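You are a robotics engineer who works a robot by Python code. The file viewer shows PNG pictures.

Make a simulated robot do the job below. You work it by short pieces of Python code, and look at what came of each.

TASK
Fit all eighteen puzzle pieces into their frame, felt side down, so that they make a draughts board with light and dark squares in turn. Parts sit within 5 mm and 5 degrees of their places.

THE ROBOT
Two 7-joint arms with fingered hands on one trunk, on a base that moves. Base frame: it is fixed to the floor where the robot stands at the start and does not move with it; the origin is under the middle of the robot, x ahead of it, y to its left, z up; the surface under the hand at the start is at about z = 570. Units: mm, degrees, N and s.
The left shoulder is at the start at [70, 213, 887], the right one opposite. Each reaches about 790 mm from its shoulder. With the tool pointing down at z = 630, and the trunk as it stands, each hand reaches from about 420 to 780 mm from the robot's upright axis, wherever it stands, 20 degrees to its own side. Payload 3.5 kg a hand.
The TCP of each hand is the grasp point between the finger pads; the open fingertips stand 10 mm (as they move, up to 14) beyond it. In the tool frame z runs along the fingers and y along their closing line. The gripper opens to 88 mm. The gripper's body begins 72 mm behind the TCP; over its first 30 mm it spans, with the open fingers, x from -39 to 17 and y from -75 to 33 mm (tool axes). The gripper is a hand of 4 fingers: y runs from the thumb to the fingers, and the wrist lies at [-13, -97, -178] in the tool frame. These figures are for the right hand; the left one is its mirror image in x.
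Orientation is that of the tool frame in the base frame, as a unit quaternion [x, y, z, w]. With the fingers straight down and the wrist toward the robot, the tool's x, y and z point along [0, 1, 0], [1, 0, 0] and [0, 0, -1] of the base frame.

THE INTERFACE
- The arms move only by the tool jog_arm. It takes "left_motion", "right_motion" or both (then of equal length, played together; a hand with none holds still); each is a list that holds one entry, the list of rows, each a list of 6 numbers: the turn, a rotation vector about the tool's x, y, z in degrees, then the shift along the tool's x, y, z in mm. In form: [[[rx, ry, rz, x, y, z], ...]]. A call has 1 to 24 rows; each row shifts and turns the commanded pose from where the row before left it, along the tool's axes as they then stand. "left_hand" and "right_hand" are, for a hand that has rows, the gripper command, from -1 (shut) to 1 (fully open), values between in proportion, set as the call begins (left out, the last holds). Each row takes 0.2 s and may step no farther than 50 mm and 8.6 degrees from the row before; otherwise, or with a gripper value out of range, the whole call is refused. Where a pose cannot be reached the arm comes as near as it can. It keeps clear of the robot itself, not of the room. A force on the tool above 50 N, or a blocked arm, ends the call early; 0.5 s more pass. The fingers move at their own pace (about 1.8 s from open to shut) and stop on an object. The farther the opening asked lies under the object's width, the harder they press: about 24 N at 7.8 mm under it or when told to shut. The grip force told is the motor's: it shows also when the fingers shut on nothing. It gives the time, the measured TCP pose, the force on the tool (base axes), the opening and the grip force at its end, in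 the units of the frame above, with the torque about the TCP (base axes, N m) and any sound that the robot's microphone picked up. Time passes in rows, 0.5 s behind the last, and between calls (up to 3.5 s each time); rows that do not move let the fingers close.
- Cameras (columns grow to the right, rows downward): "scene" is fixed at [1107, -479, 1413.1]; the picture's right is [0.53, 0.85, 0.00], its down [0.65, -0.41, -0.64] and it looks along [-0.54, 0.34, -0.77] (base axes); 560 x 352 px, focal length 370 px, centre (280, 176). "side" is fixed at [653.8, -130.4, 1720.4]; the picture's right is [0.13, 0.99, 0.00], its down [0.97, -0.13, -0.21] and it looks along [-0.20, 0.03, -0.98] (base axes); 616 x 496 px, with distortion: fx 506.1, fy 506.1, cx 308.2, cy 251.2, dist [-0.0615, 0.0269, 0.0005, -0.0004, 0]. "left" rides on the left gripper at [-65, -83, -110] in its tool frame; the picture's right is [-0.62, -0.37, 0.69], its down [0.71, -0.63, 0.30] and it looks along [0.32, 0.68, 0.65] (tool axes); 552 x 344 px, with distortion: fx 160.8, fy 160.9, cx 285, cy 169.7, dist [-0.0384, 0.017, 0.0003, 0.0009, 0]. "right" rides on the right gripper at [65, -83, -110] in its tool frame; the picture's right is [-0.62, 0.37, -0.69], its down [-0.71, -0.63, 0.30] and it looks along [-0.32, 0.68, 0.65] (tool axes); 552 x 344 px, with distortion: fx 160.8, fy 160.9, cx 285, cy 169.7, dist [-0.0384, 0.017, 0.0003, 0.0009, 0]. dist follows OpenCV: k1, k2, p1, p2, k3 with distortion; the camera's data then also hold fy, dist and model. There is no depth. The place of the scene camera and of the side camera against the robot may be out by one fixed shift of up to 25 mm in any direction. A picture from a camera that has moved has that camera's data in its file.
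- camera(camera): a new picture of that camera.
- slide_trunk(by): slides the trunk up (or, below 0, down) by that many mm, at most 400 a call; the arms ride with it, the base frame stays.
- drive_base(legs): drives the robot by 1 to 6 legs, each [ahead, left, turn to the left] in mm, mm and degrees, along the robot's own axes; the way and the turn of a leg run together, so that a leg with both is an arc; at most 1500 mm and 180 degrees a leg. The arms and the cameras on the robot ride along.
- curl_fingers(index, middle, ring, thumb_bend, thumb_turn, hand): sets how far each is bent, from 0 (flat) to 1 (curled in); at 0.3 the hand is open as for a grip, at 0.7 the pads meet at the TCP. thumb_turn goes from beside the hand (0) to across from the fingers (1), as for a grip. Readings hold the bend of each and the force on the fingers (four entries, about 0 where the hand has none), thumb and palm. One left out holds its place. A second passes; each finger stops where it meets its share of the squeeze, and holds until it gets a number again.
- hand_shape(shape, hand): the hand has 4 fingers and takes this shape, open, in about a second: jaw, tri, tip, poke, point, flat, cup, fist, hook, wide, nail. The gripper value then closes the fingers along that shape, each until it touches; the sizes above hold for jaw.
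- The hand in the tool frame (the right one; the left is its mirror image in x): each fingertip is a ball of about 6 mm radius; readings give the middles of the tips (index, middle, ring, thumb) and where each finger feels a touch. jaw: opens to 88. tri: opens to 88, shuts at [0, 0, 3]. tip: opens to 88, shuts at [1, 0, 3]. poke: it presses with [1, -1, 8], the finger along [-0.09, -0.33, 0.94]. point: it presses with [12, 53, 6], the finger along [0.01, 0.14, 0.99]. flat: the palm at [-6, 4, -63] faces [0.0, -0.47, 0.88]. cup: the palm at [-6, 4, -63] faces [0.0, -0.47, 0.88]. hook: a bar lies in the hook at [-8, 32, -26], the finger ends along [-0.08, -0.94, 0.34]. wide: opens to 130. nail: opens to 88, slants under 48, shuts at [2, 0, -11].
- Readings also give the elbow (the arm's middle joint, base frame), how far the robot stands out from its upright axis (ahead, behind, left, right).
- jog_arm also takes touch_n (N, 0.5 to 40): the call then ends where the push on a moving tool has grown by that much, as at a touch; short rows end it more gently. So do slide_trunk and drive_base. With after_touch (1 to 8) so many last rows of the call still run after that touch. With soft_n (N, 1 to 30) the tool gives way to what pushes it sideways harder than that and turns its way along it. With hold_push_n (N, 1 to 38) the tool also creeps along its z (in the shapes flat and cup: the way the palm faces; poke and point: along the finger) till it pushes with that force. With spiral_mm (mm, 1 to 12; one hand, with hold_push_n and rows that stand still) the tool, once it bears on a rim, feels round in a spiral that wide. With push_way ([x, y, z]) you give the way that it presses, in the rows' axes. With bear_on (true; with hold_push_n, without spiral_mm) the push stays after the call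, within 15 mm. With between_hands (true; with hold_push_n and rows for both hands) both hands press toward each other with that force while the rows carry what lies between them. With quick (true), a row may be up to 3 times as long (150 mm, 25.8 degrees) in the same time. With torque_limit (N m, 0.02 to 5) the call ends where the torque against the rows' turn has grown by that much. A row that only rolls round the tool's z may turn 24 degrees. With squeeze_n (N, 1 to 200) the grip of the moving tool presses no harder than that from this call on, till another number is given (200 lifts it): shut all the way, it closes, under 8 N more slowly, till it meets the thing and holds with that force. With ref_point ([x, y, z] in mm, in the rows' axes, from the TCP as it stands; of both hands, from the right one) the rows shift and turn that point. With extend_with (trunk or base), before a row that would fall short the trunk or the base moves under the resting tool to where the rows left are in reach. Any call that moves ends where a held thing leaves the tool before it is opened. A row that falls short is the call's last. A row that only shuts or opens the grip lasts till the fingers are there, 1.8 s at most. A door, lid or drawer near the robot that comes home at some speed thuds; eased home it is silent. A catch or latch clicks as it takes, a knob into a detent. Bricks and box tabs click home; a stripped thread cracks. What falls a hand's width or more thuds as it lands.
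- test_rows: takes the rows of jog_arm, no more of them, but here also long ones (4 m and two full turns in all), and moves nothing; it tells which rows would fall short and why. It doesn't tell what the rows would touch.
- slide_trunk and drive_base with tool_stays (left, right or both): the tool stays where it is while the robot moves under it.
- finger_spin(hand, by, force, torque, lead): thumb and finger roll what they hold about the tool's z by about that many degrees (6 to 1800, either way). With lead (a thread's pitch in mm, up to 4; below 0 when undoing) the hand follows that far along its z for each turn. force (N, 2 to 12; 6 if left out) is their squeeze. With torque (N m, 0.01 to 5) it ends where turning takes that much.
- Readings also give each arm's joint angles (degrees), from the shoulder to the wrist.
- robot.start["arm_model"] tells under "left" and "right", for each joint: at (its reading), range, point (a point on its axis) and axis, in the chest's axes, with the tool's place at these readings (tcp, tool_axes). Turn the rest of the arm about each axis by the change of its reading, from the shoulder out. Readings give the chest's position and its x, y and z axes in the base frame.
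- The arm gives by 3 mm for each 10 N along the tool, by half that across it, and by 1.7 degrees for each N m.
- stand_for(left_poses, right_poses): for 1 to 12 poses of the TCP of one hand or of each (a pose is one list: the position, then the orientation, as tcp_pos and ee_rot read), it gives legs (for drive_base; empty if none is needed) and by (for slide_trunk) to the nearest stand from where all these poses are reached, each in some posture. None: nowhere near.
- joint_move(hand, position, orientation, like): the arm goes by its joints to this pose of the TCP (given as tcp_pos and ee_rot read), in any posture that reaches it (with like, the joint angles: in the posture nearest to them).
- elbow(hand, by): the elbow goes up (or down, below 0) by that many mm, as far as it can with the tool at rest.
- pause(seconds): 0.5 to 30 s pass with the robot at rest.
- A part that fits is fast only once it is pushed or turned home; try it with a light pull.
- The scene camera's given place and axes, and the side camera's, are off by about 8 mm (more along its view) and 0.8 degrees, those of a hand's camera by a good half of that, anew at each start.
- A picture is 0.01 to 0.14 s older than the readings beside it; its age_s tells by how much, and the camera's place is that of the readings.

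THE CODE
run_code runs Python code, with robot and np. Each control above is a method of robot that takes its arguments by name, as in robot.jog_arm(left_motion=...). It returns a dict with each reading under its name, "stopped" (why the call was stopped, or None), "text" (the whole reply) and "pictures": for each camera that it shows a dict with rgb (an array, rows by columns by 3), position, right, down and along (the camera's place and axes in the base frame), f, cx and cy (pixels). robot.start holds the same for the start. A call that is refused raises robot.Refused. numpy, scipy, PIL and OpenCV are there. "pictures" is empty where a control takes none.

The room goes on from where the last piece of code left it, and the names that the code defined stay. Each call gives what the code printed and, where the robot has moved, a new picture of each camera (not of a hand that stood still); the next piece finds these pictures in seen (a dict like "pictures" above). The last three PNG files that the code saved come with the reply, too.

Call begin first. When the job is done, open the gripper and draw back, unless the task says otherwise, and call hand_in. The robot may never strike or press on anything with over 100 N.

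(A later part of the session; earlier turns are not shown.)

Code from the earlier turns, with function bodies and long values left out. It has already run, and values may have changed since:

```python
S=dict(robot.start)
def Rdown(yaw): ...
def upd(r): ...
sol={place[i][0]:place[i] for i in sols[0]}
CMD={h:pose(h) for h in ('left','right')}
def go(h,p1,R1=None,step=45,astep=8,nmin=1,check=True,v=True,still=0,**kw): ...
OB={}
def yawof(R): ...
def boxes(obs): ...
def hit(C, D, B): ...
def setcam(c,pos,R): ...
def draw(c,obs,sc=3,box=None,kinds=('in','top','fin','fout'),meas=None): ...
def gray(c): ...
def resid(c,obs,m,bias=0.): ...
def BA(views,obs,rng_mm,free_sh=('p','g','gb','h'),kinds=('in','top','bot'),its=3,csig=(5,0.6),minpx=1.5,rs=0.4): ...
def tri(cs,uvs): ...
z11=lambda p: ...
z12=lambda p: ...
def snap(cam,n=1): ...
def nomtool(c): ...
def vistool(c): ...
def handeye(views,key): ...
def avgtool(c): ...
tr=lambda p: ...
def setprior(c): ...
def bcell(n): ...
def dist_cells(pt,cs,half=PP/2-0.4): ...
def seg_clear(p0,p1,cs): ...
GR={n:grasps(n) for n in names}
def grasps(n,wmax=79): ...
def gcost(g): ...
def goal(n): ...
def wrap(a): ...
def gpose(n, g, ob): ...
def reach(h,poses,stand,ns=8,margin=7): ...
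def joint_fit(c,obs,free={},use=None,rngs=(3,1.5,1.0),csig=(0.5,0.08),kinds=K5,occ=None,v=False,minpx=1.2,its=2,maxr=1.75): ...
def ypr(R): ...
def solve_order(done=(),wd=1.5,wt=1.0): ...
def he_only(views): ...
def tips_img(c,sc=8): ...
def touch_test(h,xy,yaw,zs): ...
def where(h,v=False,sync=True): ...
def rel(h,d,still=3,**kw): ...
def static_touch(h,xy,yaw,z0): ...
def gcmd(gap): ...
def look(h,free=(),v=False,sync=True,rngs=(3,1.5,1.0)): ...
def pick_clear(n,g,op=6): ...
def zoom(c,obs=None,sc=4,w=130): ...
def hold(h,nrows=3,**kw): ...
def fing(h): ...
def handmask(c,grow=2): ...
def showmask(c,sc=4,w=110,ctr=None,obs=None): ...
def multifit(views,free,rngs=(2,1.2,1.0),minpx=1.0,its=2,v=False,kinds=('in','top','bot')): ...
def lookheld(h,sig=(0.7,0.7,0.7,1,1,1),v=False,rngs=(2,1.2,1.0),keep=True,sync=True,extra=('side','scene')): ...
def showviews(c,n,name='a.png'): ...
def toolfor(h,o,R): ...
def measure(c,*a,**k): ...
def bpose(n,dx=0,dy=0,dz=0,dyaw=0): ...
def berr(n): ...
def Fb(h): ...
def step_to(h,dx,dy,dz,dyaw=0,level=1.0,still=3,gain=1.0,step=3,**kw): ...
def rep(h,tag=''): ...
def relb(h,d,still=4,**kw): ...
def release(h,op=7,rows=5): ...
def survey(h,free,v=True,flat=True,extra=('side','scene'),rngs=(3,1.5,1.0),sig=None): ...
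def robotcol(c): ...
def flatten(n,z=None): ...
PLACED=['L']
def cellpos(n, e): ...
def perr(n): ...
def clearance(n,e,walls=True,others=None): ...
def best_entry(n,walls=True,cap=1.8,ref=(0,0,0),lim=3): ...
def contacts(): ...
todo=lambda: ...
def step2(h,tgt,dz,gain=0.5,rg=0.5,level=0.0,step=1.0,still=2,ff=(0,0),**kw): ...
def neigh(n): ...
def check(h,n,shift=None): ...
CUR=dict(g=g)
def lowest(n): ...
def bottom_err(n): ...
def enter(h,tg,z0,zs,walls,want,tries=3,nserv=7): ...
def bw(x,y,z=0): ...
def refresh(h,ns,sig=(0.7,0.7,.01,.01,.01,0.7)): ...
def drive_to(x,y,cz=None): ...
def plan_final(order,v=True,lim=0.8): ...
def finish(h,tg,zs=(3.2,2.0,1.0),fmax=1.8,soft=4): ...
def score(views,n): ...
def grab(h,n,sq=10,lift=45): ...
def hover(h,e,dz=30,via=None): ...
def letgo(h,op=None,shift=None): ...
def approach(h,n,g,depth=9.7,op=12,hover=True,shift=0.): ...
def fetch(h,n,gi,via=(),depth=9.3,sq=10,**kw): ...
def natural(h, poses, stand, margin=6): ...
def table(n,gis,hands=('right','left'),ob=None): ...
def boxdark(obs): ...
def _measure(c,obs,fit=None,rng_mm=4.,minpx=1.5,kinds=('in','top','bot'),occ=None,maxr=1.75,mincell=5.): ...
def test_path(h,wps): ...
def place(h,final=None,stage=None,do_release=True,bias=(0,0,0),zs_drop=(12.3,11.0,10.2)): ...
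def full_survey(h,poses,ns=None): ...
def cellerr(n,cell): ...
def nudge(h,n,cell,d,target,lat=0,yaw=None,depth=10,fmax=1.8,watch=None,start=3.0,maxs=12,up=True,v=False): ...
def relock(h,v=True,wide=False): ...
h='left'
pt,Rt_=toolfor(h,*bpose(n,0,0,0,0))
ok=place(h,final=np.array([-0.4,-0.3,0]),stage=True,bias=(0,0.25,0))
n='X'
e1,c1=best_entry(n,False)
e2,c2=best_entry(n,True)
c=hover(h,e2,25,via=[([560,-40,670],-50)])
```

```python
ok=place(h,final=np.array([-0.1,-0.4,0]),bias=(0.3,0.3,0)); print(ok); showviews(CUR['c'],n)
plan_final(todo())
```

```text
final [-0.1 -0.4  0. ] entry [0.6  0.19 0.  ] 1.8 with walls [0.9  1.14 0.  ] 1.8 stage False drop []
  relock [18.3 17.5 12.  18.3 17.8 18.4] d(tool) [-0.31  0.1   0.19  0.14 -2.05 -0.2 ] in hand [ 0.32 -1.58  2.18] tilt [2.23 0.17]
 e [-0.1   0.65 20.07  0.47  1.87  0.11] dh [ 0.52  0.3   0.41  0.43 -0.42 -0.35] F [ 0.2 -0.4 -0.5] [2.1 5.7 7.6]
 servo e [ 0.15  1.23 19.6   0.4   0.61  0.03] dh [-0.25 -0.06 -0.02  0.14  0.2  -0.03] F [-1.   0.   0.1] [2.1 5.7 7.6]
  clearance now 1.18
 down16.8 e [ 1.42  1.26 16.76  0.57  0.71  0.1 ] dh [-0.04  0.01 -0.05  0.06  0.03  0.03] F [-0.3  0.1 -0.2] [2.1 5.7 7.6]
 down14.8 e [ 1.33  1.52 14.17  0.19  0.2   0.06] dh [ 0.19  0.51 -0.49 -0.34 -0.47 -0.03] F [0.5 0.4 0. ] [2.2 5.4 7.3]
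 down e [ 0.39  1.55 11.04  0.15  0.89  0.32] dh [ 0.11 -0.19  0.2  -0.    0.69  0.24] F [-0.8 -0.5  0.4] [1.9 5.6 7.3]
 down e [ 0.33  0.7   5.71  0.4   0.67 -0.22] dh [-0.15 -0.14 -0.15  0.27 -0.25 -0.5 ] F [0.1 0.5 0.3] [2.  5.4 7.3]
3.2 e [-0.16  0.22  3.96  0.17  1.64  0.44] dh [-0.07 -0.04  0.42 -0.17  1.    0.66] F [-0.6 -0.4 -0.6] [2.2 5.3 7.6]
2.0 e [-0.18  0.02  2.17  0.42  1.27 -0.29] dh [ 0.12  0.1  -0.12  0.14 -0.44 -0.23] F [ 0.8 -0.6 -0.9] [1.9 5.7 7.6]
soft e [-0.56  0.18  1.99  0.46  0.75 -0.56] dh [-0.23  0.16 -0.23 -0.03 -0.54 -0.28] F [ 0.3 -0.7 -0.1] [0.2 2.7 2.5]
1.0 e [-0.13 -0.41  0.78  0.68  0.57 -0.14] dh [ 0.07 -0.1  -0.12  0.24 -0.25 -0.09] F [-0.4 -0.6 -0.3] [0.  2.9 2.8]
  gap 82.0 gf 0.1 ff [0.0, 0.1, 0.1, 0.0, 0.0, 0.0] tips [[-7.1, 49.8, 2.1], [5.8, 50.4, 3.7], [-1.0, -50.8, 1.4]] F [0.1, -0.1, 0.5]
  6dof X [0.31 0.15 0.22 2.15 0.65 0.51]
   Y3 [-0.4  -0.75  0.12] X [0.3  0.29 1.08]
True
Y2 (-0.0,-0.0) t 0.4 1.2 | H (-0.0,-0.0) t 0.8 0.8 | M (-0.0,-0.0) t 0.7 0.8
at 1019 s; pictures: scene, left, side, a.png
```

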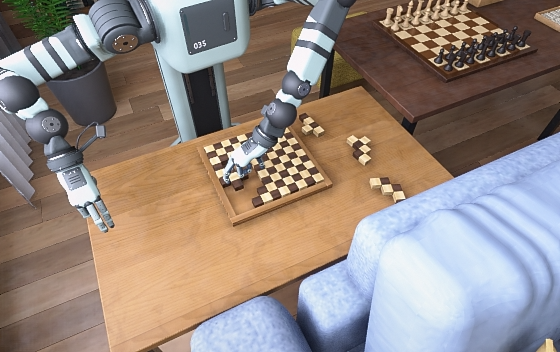

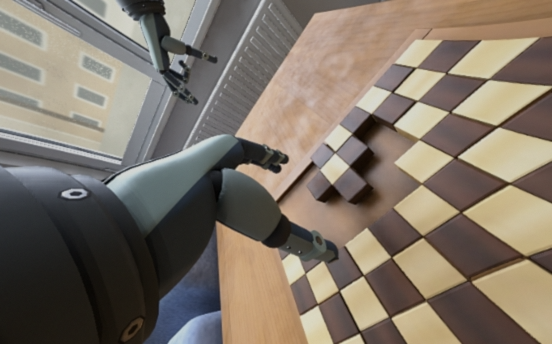

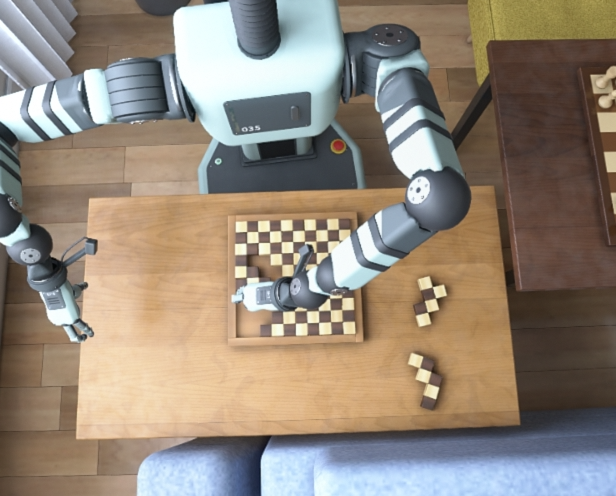

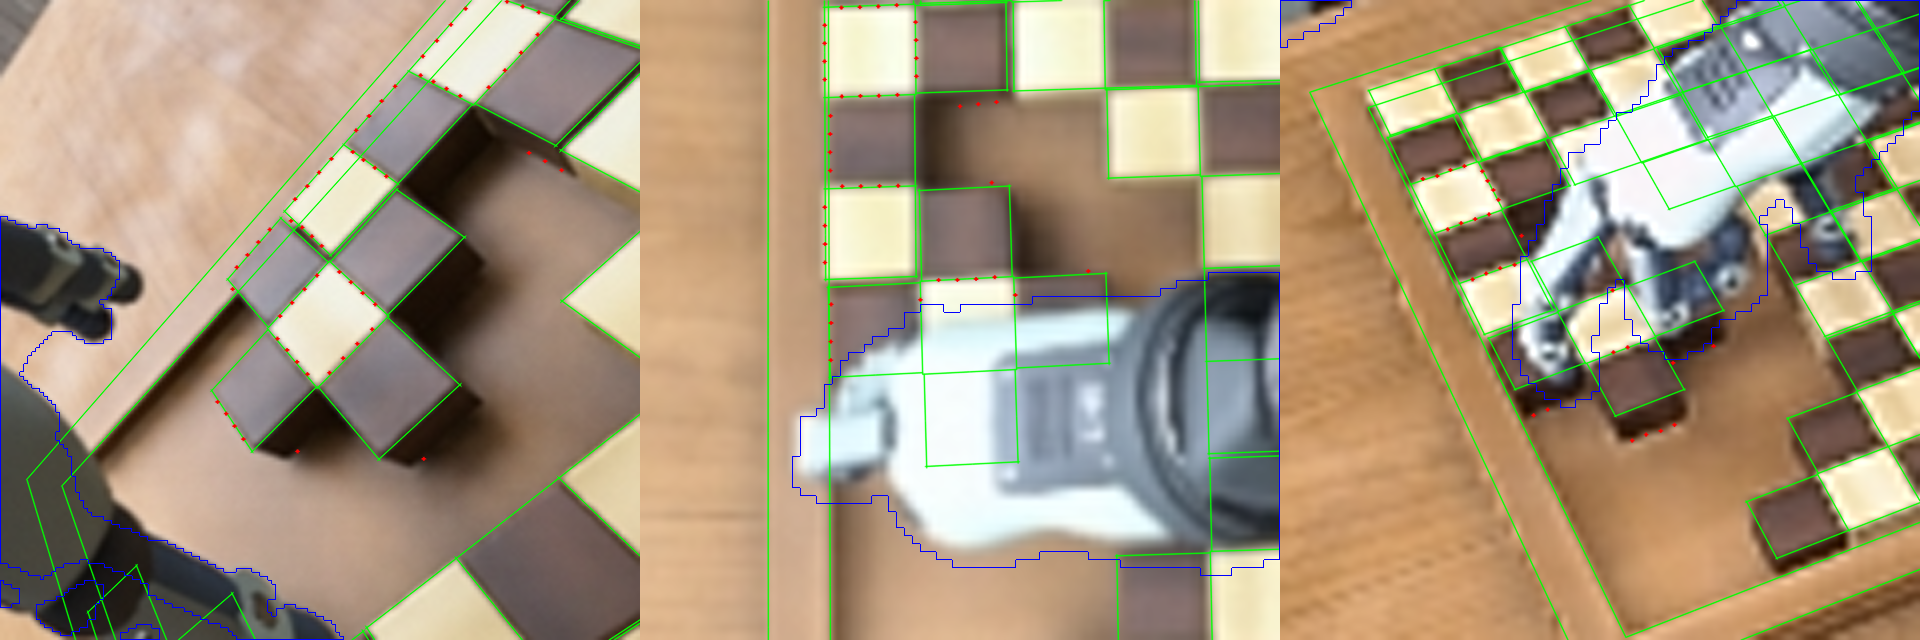

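```python
import inspect
print(PLACED)
print(todo())
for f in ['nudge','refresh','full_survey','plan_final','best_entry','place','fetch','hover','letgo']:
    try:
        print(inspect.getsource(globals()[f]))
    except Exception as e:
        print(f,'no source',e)
where('left');where('right')
```

```text
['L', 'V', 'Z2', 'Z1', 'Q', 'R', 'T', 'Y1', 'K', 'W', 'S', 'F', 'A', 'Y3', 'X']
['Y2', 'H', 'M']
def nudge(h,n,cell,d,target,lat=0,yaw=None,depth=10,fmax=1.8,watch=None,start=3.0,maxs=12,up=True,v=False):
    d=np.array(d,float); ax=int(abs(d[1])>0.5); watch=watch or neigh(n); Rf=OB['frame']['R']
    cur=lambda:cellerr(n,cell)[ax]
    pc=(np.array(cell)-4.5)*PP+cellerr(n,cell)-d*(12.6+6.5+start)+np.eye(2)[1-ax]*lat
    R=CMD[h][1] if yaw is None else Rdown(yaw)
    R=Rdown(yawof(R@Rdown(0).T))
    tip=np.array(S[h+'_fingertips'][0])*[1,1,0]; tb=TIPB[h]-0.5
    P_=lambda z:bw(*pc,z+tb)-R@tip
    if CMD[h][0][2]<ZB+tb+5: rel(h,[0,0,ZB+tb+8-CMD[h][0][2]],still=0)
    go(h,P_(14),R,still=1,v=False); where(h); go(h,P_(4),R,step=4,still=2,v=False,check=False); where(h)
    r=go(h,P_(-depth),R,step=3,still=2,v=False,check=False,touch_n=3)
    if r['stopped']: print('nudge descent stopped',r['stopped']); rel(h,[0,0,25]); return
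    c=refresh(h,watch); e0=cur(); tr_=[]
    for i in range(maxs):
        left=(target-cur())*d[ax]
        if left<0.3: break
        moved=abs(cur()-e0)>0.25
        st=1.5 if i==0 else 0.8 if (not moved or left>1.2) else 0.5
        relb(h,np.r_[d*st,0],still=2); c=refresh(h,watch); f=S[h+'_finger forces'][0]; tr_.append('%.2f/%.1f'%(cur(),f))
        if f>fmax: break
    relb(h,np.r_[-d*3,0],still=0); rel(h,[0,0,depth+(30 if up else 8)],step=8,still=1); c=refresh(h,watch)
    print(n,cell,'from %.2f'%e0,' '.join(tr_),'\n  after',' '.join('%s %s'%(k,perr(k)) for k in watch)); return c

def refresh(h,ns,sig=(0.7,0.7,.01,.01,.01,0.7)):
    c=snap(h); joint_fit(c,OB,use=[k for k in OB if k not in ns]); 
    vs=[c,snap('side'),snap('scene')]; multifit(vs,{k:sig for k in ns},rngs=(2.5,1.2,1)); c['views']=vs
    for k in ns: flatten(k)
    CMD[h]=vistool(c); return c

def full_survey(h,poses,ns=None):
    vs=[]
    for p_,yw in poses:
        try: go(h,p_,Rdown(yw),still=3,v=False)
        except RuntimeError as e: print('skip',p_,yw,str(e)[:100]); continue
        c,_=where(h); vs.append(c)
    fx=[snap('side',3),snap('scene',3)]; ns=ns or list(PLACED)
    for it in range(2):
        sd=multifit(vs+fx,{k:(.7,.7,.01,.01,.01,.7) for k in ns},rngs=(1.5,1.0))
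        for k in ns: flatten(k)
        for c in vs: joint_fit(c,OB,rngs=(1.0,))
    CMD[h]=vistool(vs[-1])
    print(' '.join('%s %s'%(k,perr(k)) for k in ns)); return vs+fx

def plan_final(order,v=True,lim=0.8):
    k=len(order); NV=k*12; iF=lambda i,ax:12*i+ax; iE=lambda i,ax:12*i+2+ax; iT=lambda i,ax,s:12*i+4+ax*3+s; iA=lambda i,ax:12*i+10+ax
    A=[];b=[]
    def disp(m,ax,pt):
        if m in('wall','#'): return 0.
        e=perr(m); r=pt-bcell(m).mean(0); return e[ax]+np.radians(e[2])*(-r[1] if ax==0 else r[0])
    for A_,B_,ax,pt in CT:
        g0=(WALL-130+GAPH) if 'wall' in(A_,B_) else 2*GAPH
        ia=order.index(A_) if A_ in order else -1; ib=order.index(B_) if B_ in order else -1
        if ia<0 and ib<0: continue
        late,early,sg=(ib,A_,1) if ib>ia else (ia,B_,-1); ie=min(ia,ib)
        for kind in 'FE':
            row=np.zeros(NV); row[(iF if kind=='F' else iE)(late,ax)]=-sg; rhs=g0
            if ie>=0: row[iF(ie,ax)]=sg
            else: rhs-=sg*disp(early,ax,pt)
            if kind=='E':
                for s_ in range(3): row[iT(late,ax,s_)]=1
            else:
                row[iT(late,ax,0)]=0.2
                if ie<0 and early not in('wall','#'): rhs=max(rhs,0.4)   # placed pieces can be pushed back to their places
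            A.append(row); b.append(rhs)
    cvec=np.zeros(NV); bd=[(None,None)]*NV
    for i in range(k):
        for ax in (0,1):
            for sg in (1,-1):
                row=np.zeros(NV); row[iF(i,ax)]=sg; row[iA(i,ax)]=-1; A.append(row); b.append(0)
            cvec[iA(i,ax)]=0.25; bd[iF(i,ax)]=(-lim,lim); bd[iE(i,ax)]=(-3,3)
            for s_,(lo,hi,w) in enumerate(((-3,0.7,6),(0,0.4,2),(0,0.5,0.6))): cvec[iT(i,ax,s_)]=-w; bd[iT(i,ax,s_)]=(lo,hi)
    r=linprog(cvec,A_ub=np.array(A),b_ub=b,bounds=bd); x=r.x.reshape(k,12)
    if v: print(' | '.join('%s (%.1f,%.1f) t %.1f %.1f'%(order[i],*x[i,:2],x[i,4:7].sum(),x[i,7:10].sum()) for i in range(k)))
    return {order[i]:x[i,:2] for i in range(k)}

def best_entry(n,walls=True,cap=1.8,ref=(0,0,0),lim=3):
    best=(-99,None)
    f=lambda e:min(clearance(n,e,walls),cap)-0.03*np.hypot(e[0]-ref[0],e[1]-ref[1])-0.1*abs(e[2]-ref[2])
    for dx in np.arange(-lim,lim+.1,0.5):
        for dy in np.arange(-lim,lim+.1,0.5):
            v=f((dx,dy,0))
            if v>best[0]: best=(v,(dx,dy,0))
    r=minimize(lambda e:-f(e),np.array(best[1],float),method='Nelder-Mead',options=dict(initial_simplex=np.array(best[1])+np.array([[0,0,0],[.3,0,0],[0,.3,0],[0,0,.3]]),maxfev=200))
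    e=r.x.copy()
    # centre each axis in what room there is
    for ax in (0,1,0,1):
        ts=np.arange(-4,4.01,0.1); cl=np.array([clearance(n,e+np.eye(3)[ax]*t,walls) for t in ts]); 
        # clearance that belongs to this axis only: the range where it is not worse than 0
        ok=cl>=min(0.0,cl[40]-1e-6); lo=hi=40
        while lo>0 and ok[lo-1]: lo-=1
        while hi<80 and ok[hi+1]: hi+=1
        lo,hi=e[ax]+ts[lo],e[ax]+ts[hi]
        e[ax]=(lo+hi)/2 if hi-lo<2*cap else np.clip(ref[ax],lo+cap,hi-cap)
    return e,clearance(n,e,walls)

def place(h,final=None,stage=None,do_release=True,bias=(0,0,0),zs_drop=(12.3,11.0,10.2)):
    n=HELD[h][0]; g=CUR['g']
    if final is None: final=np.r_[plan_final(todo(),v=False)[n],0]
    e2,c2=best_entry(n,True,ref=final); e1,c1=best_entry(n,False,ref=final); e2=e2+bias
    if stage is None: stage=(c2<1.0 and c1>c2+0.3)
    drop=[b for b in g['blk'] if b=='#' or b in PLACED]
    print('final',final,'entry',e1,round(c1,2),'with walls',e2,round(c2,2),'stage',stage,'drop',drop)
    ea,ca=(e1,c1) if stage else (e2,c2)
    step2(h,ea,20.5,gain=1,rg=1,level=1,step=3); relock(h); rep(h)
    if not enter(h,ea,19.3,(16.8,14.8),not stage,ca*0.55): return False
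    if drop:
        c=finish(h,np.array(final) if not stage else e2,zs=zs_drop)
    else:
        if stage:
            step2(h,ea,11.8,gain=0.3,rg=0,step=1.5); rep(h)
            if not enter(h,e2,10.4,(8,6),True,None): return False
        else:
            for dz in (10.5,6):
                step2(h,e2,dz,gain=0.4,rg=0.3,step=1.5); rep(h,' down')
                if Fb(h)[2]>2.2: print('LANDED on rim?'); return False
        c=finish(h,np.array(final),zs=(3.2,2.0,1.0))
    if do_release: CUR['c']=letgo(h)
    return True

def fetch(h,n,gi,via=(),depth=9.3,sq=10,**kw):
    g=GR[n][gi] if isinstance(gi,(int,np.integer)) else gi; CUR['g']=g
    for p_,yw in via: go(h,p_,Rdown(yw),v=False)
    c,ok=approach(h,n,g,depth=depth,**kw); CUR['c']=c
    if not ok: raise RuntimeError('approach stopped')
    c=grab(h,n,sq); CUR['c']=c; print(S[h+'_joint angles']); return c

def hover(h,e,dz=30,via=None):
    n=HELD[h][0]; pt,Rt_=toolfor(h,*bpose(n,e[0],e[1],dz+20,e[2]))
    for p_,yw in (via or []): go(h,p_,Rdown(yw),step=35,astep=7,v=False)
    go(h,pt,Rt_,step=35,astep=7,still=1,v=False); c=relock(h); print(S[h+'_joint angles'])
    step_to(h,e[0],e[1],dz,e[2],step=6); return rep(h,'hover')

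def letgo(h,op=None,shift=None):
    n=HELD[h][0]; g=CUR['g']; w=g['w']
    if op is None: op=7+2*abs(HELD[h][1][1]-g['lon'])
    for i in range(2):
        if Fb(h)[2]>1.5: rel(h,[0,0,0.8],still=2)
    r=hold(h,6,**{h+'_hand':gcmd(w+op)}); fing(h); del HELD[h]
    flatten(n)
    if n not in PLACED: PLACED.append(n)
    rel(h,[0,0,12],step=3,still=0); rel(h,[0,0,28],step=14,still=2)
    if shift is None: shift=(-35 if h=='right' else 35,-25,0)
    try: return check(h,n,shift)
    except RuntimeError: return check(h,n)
at 1021 s; pictures: none, as the robot has not moved
```

```python
h='left'
print(CMD[h][0], yawof(CMD[h][1]@Rdown(0).T))
upd(robot.hand_shape(shape='poke',hand=h)); hold(h,3)
c=refresh(h,['X','Y3','S','A'])
print(' '.join('%s %s'%(k,perr(k)) for k in PLACED))
plan_final(todo())
for n_ in todo(): print(n_,best_entry(n_,False),best_entry(n_,True))
showviews(c,'X','a.png')
```

```text
[ 508.95 -213.66  642.15] -95.89508877007353
L [ 0.27  0.4  -0.06] V [-0.18  0.08  0.53] Z2 [ 0.39  0.75 -0.07] Z1 [0.84 0.25 0.29] Q [ 1.02  0.66 -0.37] R [ 0.45  0.92 -0.2 ] T [ 0.13  0.91 -0.22] Y1 [-0.04  0.17  0.27] K [-0.45  0.23 -0.55] W [-0.11  0.39 -0.11] S [-0.5   0.44  0.13] F [-0.45  0.11 -0.  ] A [-0.1   0.79 -0.06] Y3 [-0.43 -0.74  0.12] X [0.31 0.14 1.25]
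Y2 (-0.0,-0.0) t 0.3 1.1 | H (-0.0,-0.0) t 0.8 0.8 | M (-0.0,-0.0) t 0.6 0.8
Y2 (array([ 2.09, -0.51, -0.  ]), np.float64(1.8000475827585083)) (array([0.62, 0.15, 0.  ]), np.float64(0.33724778352672724))
H (array([-0.06,  0.89, -0.06]), np.float64(0.7759073641616824)) (array([-0.06,  0.89, -0.06]), np.float64(0.7759073641616824))
M (array([-0.3 ,  0.37,  0.  ]), np.float64(0.6243457483970799)) (array([-0.3 ,  0.37,  0.  ]), np.float64(0.6243457483970799))
at 1026 s; pictures: scene, left, side, a.png
```

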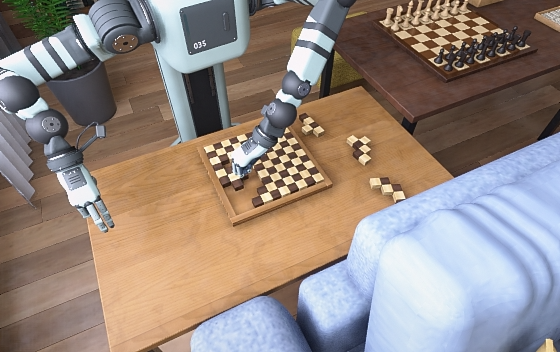

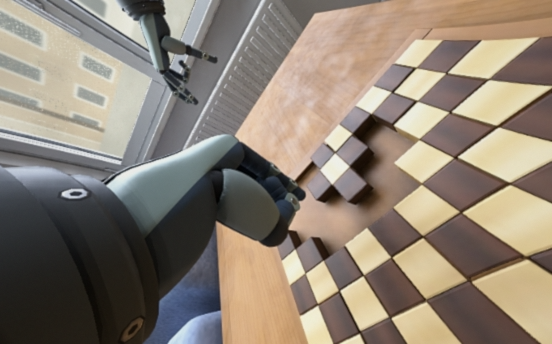

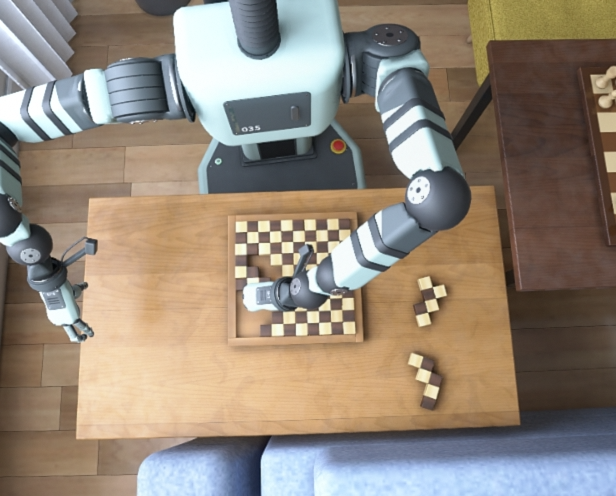

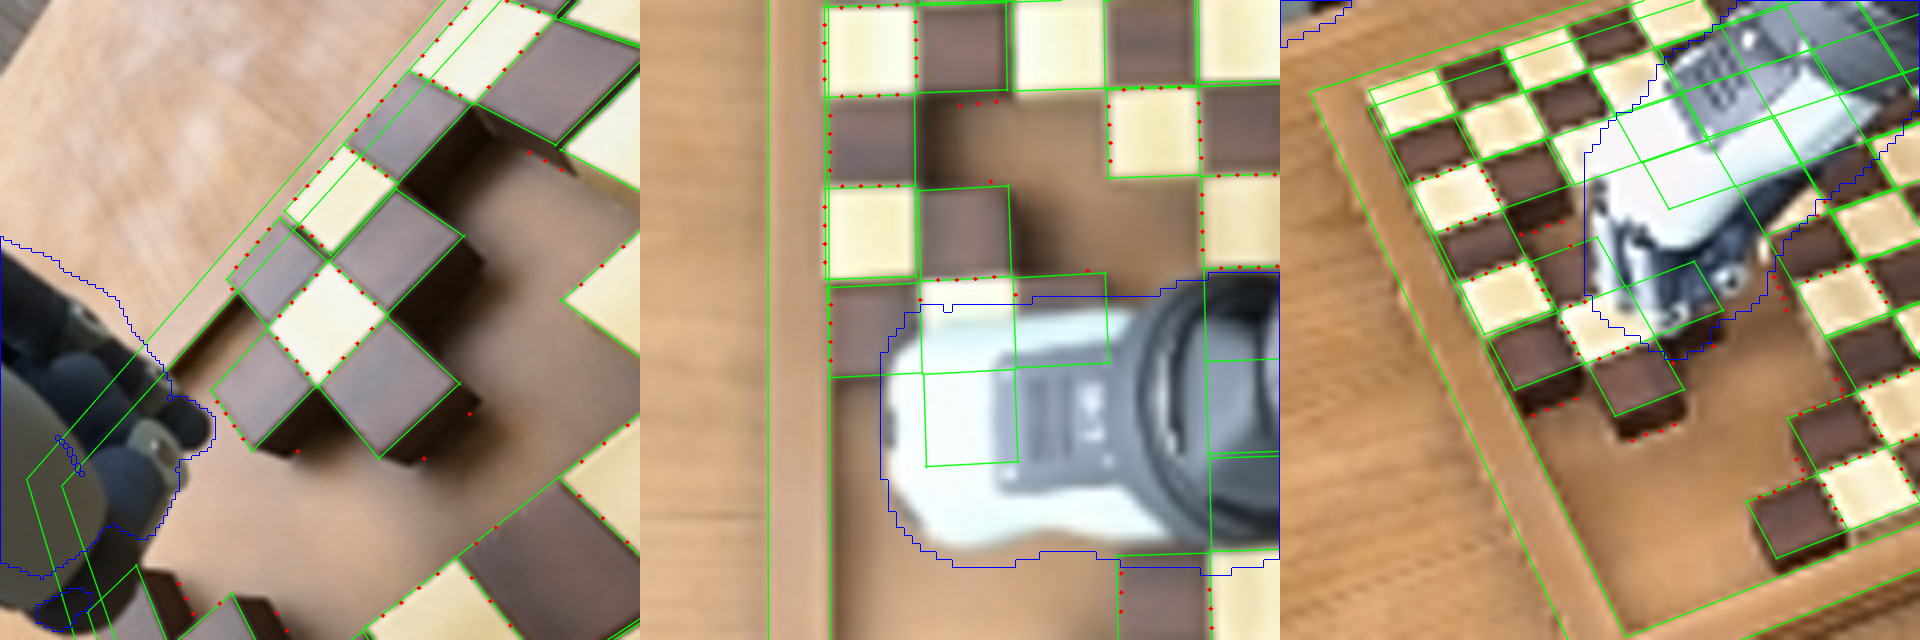

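```python
print(cellerr('X',(5,0)),cellerr('X',(6,1)),cellerr('X',(5,2)),cellerr('X',(4,1)))
c=nudge(h,'X',(5,0),(-1,0),-0.2,lat=0,watch=['X','Y3'])
print(cellerr('X',(5,0)),cellerr('X',(6,1)),cellerr('X',(5,2)),cellerr('X',(4,1)))
plan_final(todo())
for n_ in todo(): print(n_,best_entry(n_,False),best_entry(n_,True))
showviews(c,'X','a.png')
```

```text
[0.87 0.14] [0.31 0.7 ] [-0.26  0.14] [ 0.31 -0.43]
X (5, 0) from 1.03 1.08/0.0 1.06/0.0 1.10/0.0 0.64/0.0 0.59/0.2 -0.25/0.2 
  after X [-0.78  0.11  0.73] Y3 [-0.46 -0.77  0.02]
[-0.45  0.11] [-0.78  0.44] [-1.11  0.11] [-0.78 -0.22]
Y2 (-0.8,-0.0) t 1.1 1.1 | H (-0.0,-0.0) t 1.2 0.9 | M (-0.0,-0.0) t 0.3 0.9
Y2 (array([ 0.66, -0.66,  0.  ]), np.float64(1.8000437170073775)) (array([-0.09,  0.09, -0.  ]), np.float64(1.0498228092784787))
H (array([-0.56,  0.68, -0.07]), np.float64(0.7921694385241835)) (array([-0.56,  0.68, -0.07]), np.float64(0.7921694385241835))
M (array([-0.67,  0.3 , -0.  ]), np.float64(0.254980458982254)) (array([-0.67,  0.3 , -0.  ]), np.float64(0.254980458982254))
at 1045 s; pictures: scene, left, side, a.png
```

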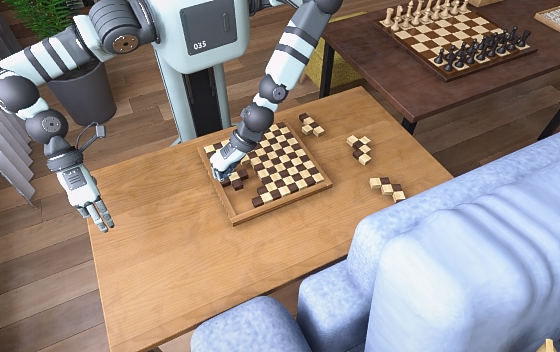

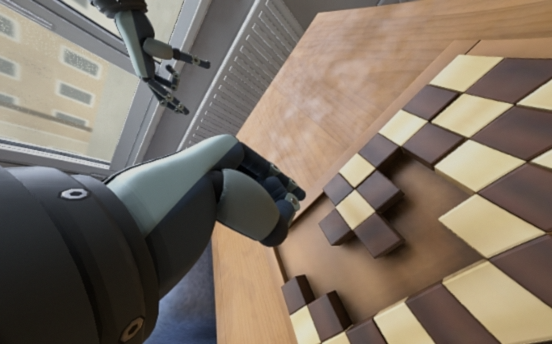

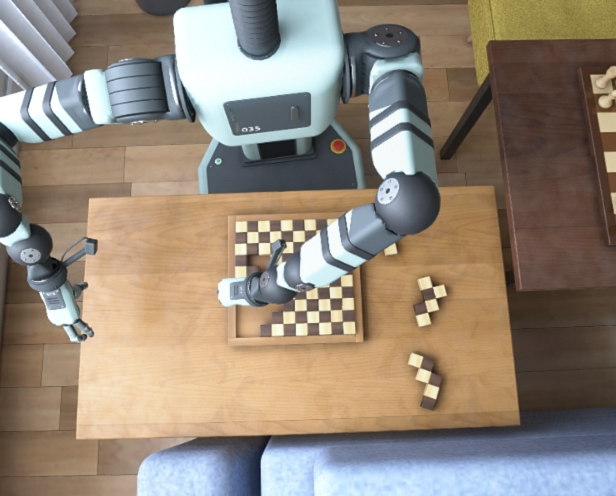

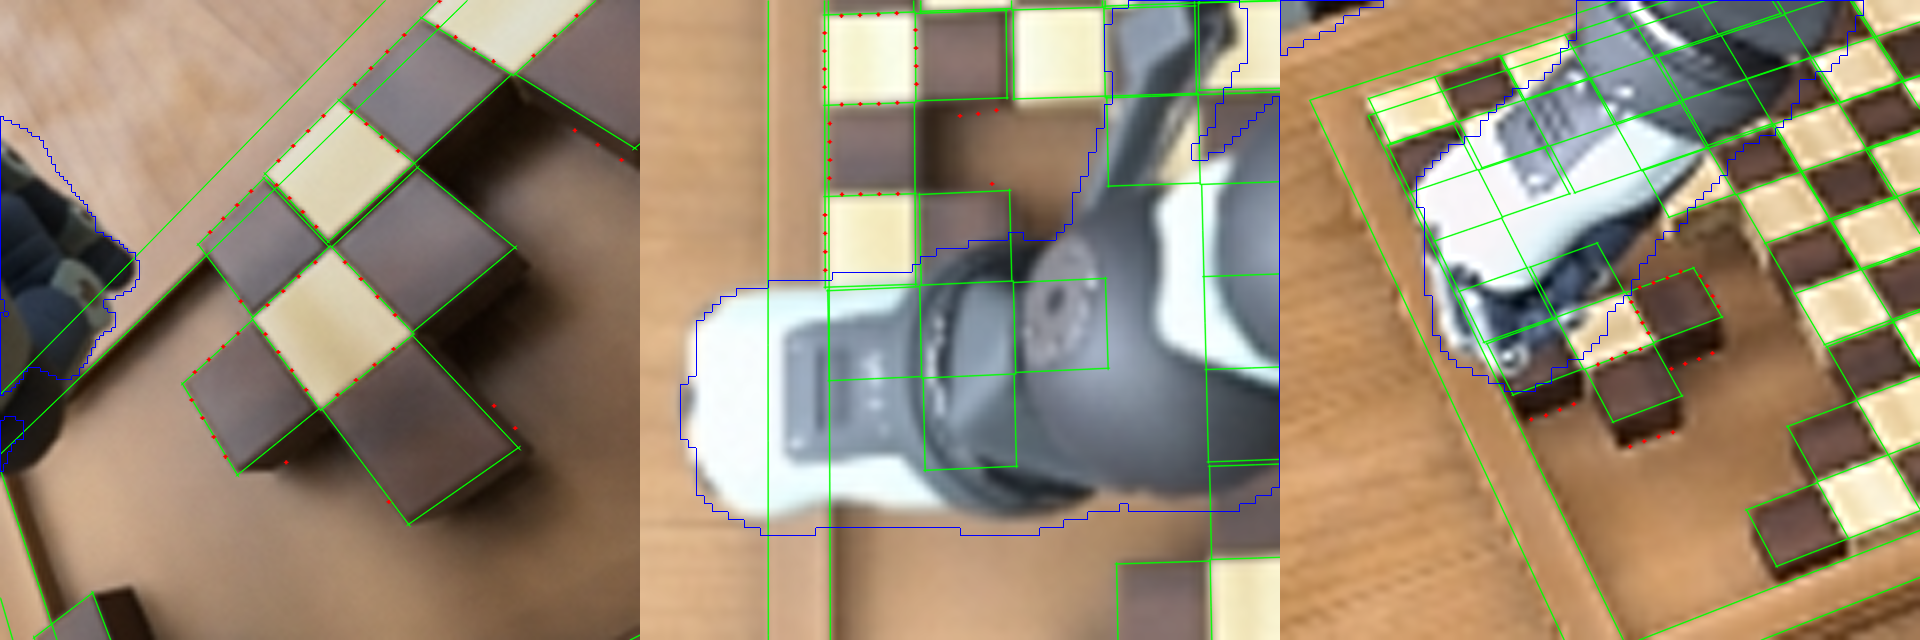

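```python
rel(h,[0,0,30],still=0)
upd(robot.hand_shape(shape='tri',hand=h))
n='Y2'
print(GR[n][0])
c=fetch(h,n,0,via=[([500,-80,690],-50),([540,40,690],10),([480,80,680],60)])
showviews(c,n,'a.png')
```

```text
{'ui': 3, 'c': array([  71., -104.]), 'w': np.float64(51.2), 'blk': frozenset({'H'}), 'lat': np.float64(4.400000000000006), 'lon': np.float64(7.799999999999997), 'tips': [(array([ 71., -72.]), array([-0.,  1.])), (array([  63.25, -136.  ]), array([ 0., -1.])), (array([  78.75, -136.  ]), array([ 0., -1.]))], 'mar': 5, 'rp': array([False, False,  True,  True, False,  True,  True,  True]), 'rl': array([False, False,  True,  True, False,  True,  True,  True]), 'py': np.float64(92.02706458271643), 'ly': np.float64(-95.65515420218759), 'rc': np.float64(0.023166452373902108)}
clear (np.float64(29.6), 'R')
above err [-0.68 -0.45 -1.21] 0.21 gap 62.9
at err [-0.23 -0.57  0.31] [ 0.22 -0.05  0.21] [0.1, 0.0, 0.0, 0.1, 0.0, 0.1]
  gap 45.1 gf 10.5 ff [5.3, 4.5, 0.0, 0.0, 9.8, 0.1] tips [[-7.7, 28.1, 3.0], [6.5, 28.2, 3.0], [0.1, -31.6, 1.8]] F [0.2, 0.4, -0.1]
  relock [29. 29. 29. 29. 29. 29.] d(tool) [-0.15 -1.86 -0.18  0.73  0.32  0.48] in hand [3.97 6.52 1.36] tilt [ 0.22 -0.7 ]
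  gap 45.1 gf 10.3 ff [5.5, 4.3, 0.0, 0.0, 9.8, 0.0] tips [[-7.7, 28.1, 3.0], [6.5, 28.2, 3.0], [-1.2, -31.0, 2.1]] F [0.5, -0.3, 0.0]
[121.7, -4.6, 36.8, 136.5, 60.3, -11.1, 121.4]
at 1069 s; pictures: scene, left, side, a.png
```

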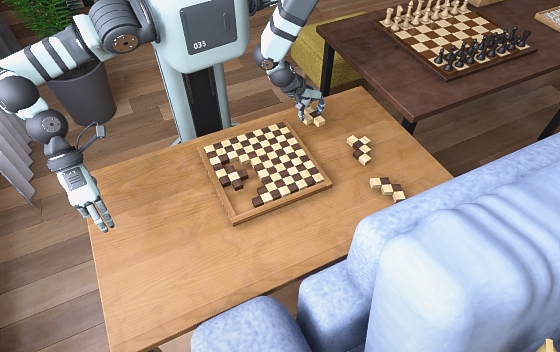

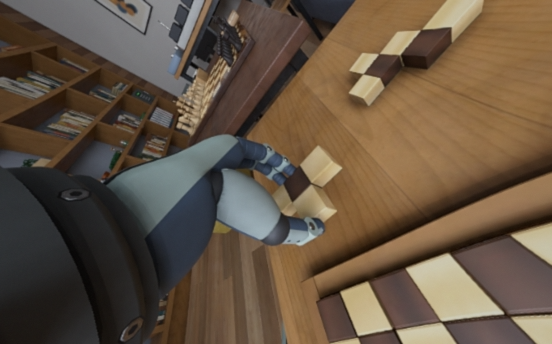

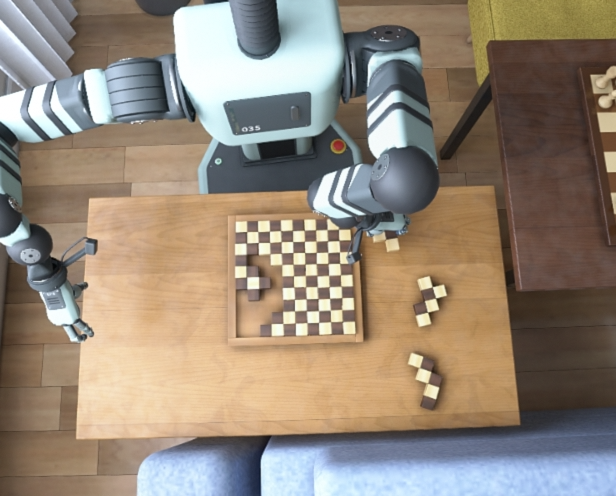

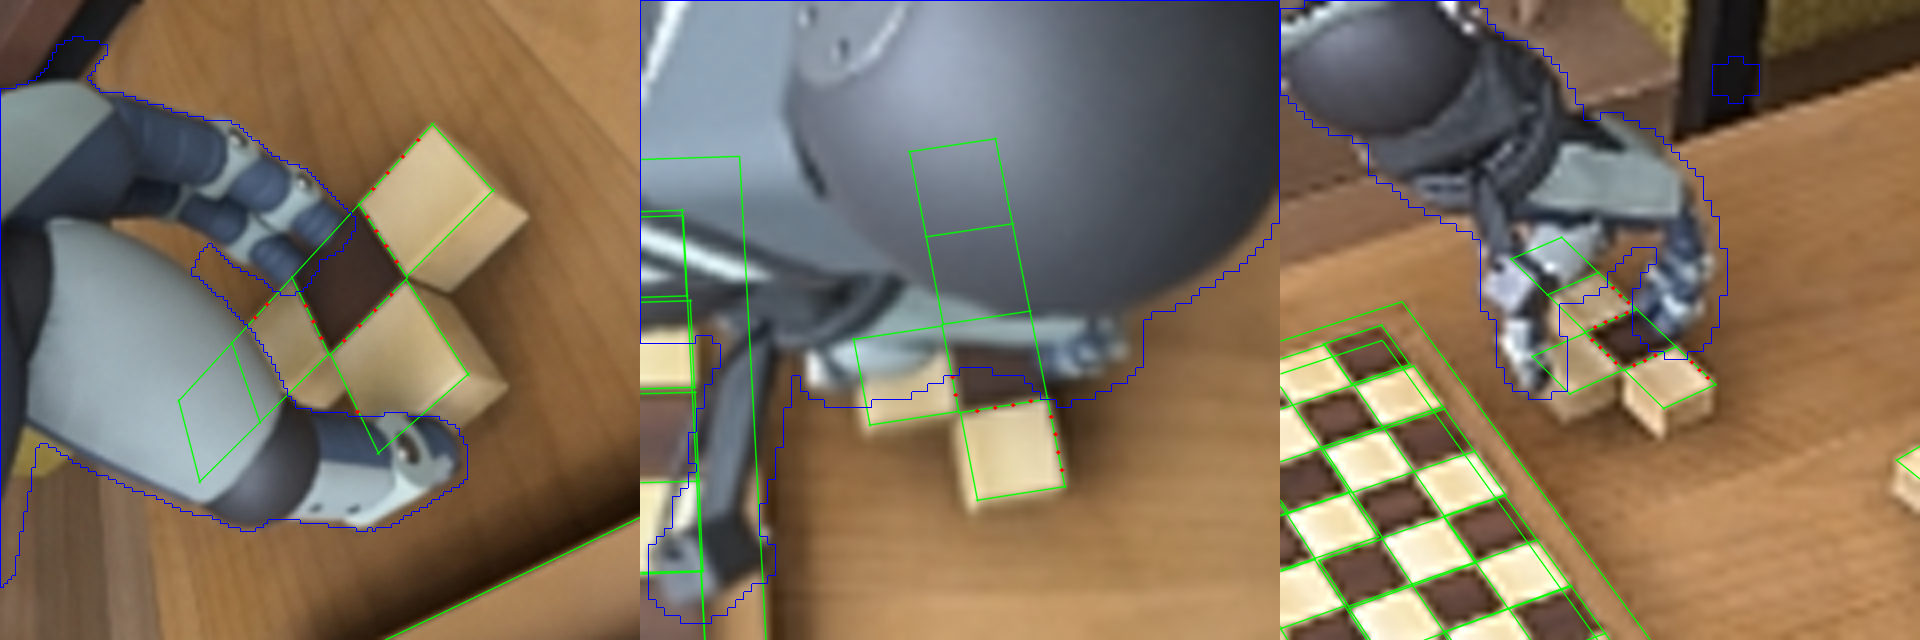

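```python
e1,c1=best_entry(n,False); e2,c2=best_entry(n,True); print(e1,c1,e2,c2)
c=hover(h,e1,25,via=[([470,50,670],60),([540,-30,670],0),([500,-170,670],-60)])
showviews(c,n,'a.png')
```

```text
[ 0.66 -0.66  0.  ] 1.8000437170073775 [-0.09  0.09 -0.  ] 1.0498228092784787
  relock [17.1 17.1 17.6 17.1 17.6 17.1] d(tool) [ 0.31 -0.02  0.31 -0.1  -0.65  0.09] in hand [4.28 6.5  1.67] tilt [ 0.54 -0.07]
[112.1, -2.3, 40.3, 91.5, -1.2, -17.4, -77.8]
hover e [ 1.5  -1.34 24.92 -0.3   0.1  -0.18] dh [ 0.09 -0.06 -0.02 -0.05 -0.16  0.03] F [-0.5 -0.8  0.3] [5.4 4.5 9.9]
at 1082 s; pictures: scene, left, side, a.png
```

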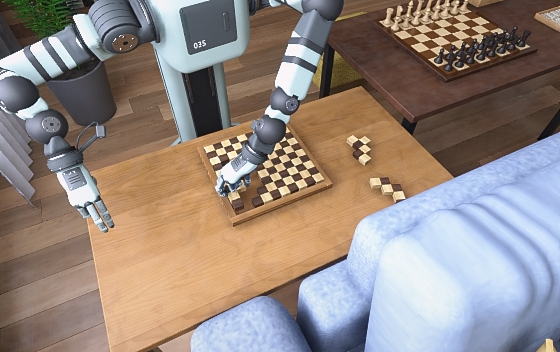

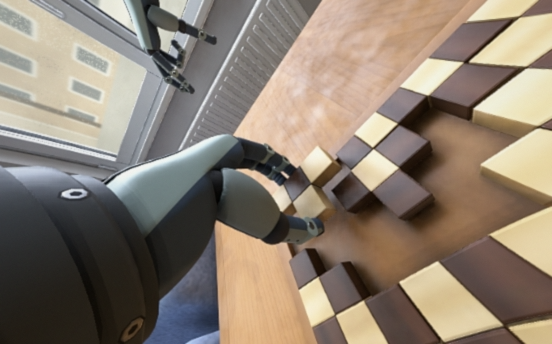

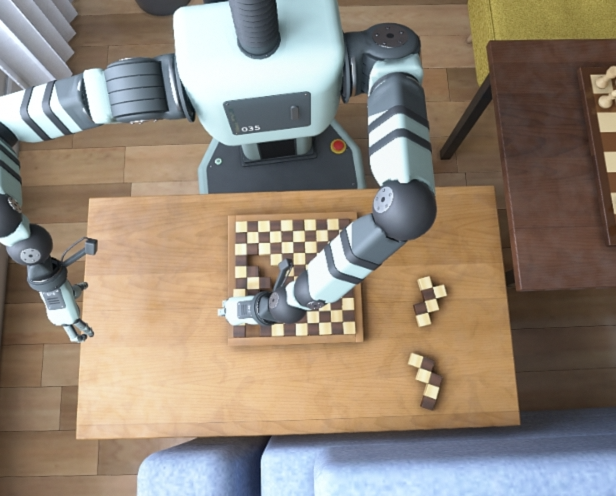

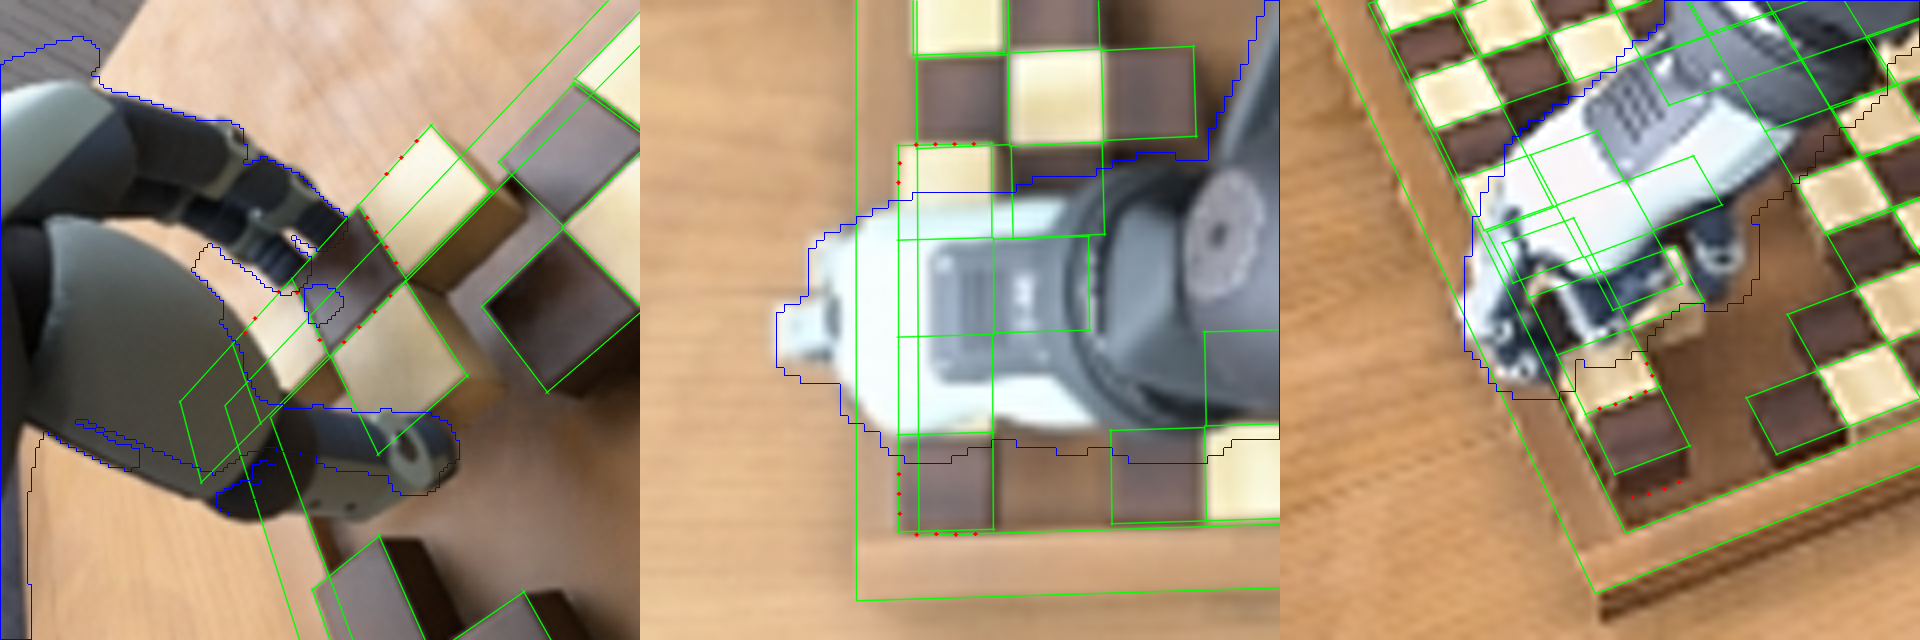

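```python
ok=place(h,final=np.array([0.0,-0.1,0]),stage=True,bias=(-0.15,0.15,0))
print(ok)
c=CUR['c'] if ok else snap(h)
showviews(c,n,'a.png')
```

```text
final [ 0.  -0.1  0. ] entry [ 0.66 -0.66 -0.  ] 1.8 with walls [-0.24  0.24 -0.  ] 1.05 stage True drop []
  relock [18.7 18.7 18.8 18.8 18.9 18.7] d(tool) [-0.08 -0.01  0.09 -0.09  0.19 -0.71] in hand [4.29 6.54 1.78] tilt [-0.27  0.06]
 e [ 2.12 -0.39 20.6   0.09 -0.12  1.03] dh [ 0.01  0.01 -0.01  0.02  0.14 -0.02] F [ 0.9  0.1 -1.1] [5.2 4.4 9.6]
 servo e [ 0.61 -1.45 19.06  0.19 -0.8  -0.52] dh [ 0.02  0.02  0.1   0.14 -0.44 -0.66] F [0.8 0.3 0.3] [5.2 4.6 9.7]
  clearance now 1.83
 down16.8 e [-0.14 -0.35 17.06  0.23 -0.68 -0.32] dh [-0.23  0.01  0.17  0.07  0.08  0.16] F [ 0.1  0.5 -0.9] [5.5 4.3 9.9]
 down14.8 e [-0.47 -0.8  14.11  0.4  -0.58 -0.31] dh [-0.02  0.05  0.03  0.09  0.11  0.02] F [-0.3  0.3 -0.7] [5.5 4.4 9.9]
 e [ 0.63 -0.78 11.84  0.41 -0.57 -0.2 ] dh [ 0.11 -0.06 -0.08 -0.01 -0.03  0.1 ] F [-0.8  0.1 -0.3] [5.5 4.4 9.9]
 servo e [ 0.12  0.44 11.07  0.37 -0.56 -0.13] dh [ 0.02 -0.03 -0.08  0.07  0.04  0.07] F [-0.2 -0.1  0.1] [ 5.5  4.4 10. ]
 servo e [-0.    0.2  10.26  0.46 -0.79 -0.19] dh [-0.06  0.03  0.12  0.02 -0.23 -0.03] F [ 0.2 -0.3 -0.5] [5.4 4.3 9.9]
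  clearance now 0.64
 down8.0 e [-0.83  0.54  7.33  0.32 -0.53 -0.3 ] dh [-0.02 -0.06 -0.05 -0.06  0.28 -0.11] F [-0.2  0.6  0.5] [5.4 4.5 9.8]
 down6.0 e [ 0.29  0.02  6.38  0.44 -0.66 -0.2 ] dh [ 0.23 -0.06 -0.02 -0.01 -0.18  0.04] F [1.4 0.2 0.7] [ 5.3  4.4 10.1]
3.2 e [ 0.32  0.34  2.61  0.14 -0.62  0.02] dh [ 0.18  0.04  0.07 -0.21  0.11  0.25] F [-1.1  0.3 -0.6] [5.4 4.4 9.8]
2.0 e [ 0.26  0.21  2.68  0.09 -0.59  0.19] dh [ 0.09 -0.01 -0.07 -0.06  0.02  0.18] F [ 0.2 -1.4 -0.3] [5.4 4.5 9.8]
soft e [ 0.16  0.55  2.45  0.06 -0.91 -0.05] dh [-0.06  0.22 -0.23 -0.06 -0.32 -0.28] F [ 0.1 -0.5 -0.9] [2.5 2.  4.7]
1.0 e [-0.72 -0.66  0.61  0.09 -0.53  0.44] dh [-0.13  0.11  0.07  0.03  0.33  0.52] F [-0.7  0.1 -0.1] [2.3 2.  4.1]
fine e [-0.4   0.11  1.84  0.16 -0.68  0.51] dh [-0.04  0.11 -0.13  0.08 -0.18  0.1 ] F [0.4 0.8 0.1] [2.2 1.9 4.3]
fine e [ 0.39 -0.07  0.69  0.31 -0.75  0.24] dh [ 0.12  0.13 -0.08  0.06 -0.06  0.15] F [ 0.4  2.2 -0.2] [2.1 1.6 4.3]
  gap 63.3 gf 0.0 ff [0.0, 0.1, 0.1, 0.0, 0.0, 0.2] tips [[-8.3, 36.0, 3.6], [7.3, 36.6, 3.7], [-0.3, -38.2, 2.2]] F [-0.7, -1.6, 0.8]
  6dof Y2 [ 0.31  0.1   0.56 -0.41  0.04 -0.55]
   X [-0.83  0.45  0.13] Y2 [ 0.26 -0.3  -0.68]
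True
at 1117 s; pictures: scene, left, side, a.png
```

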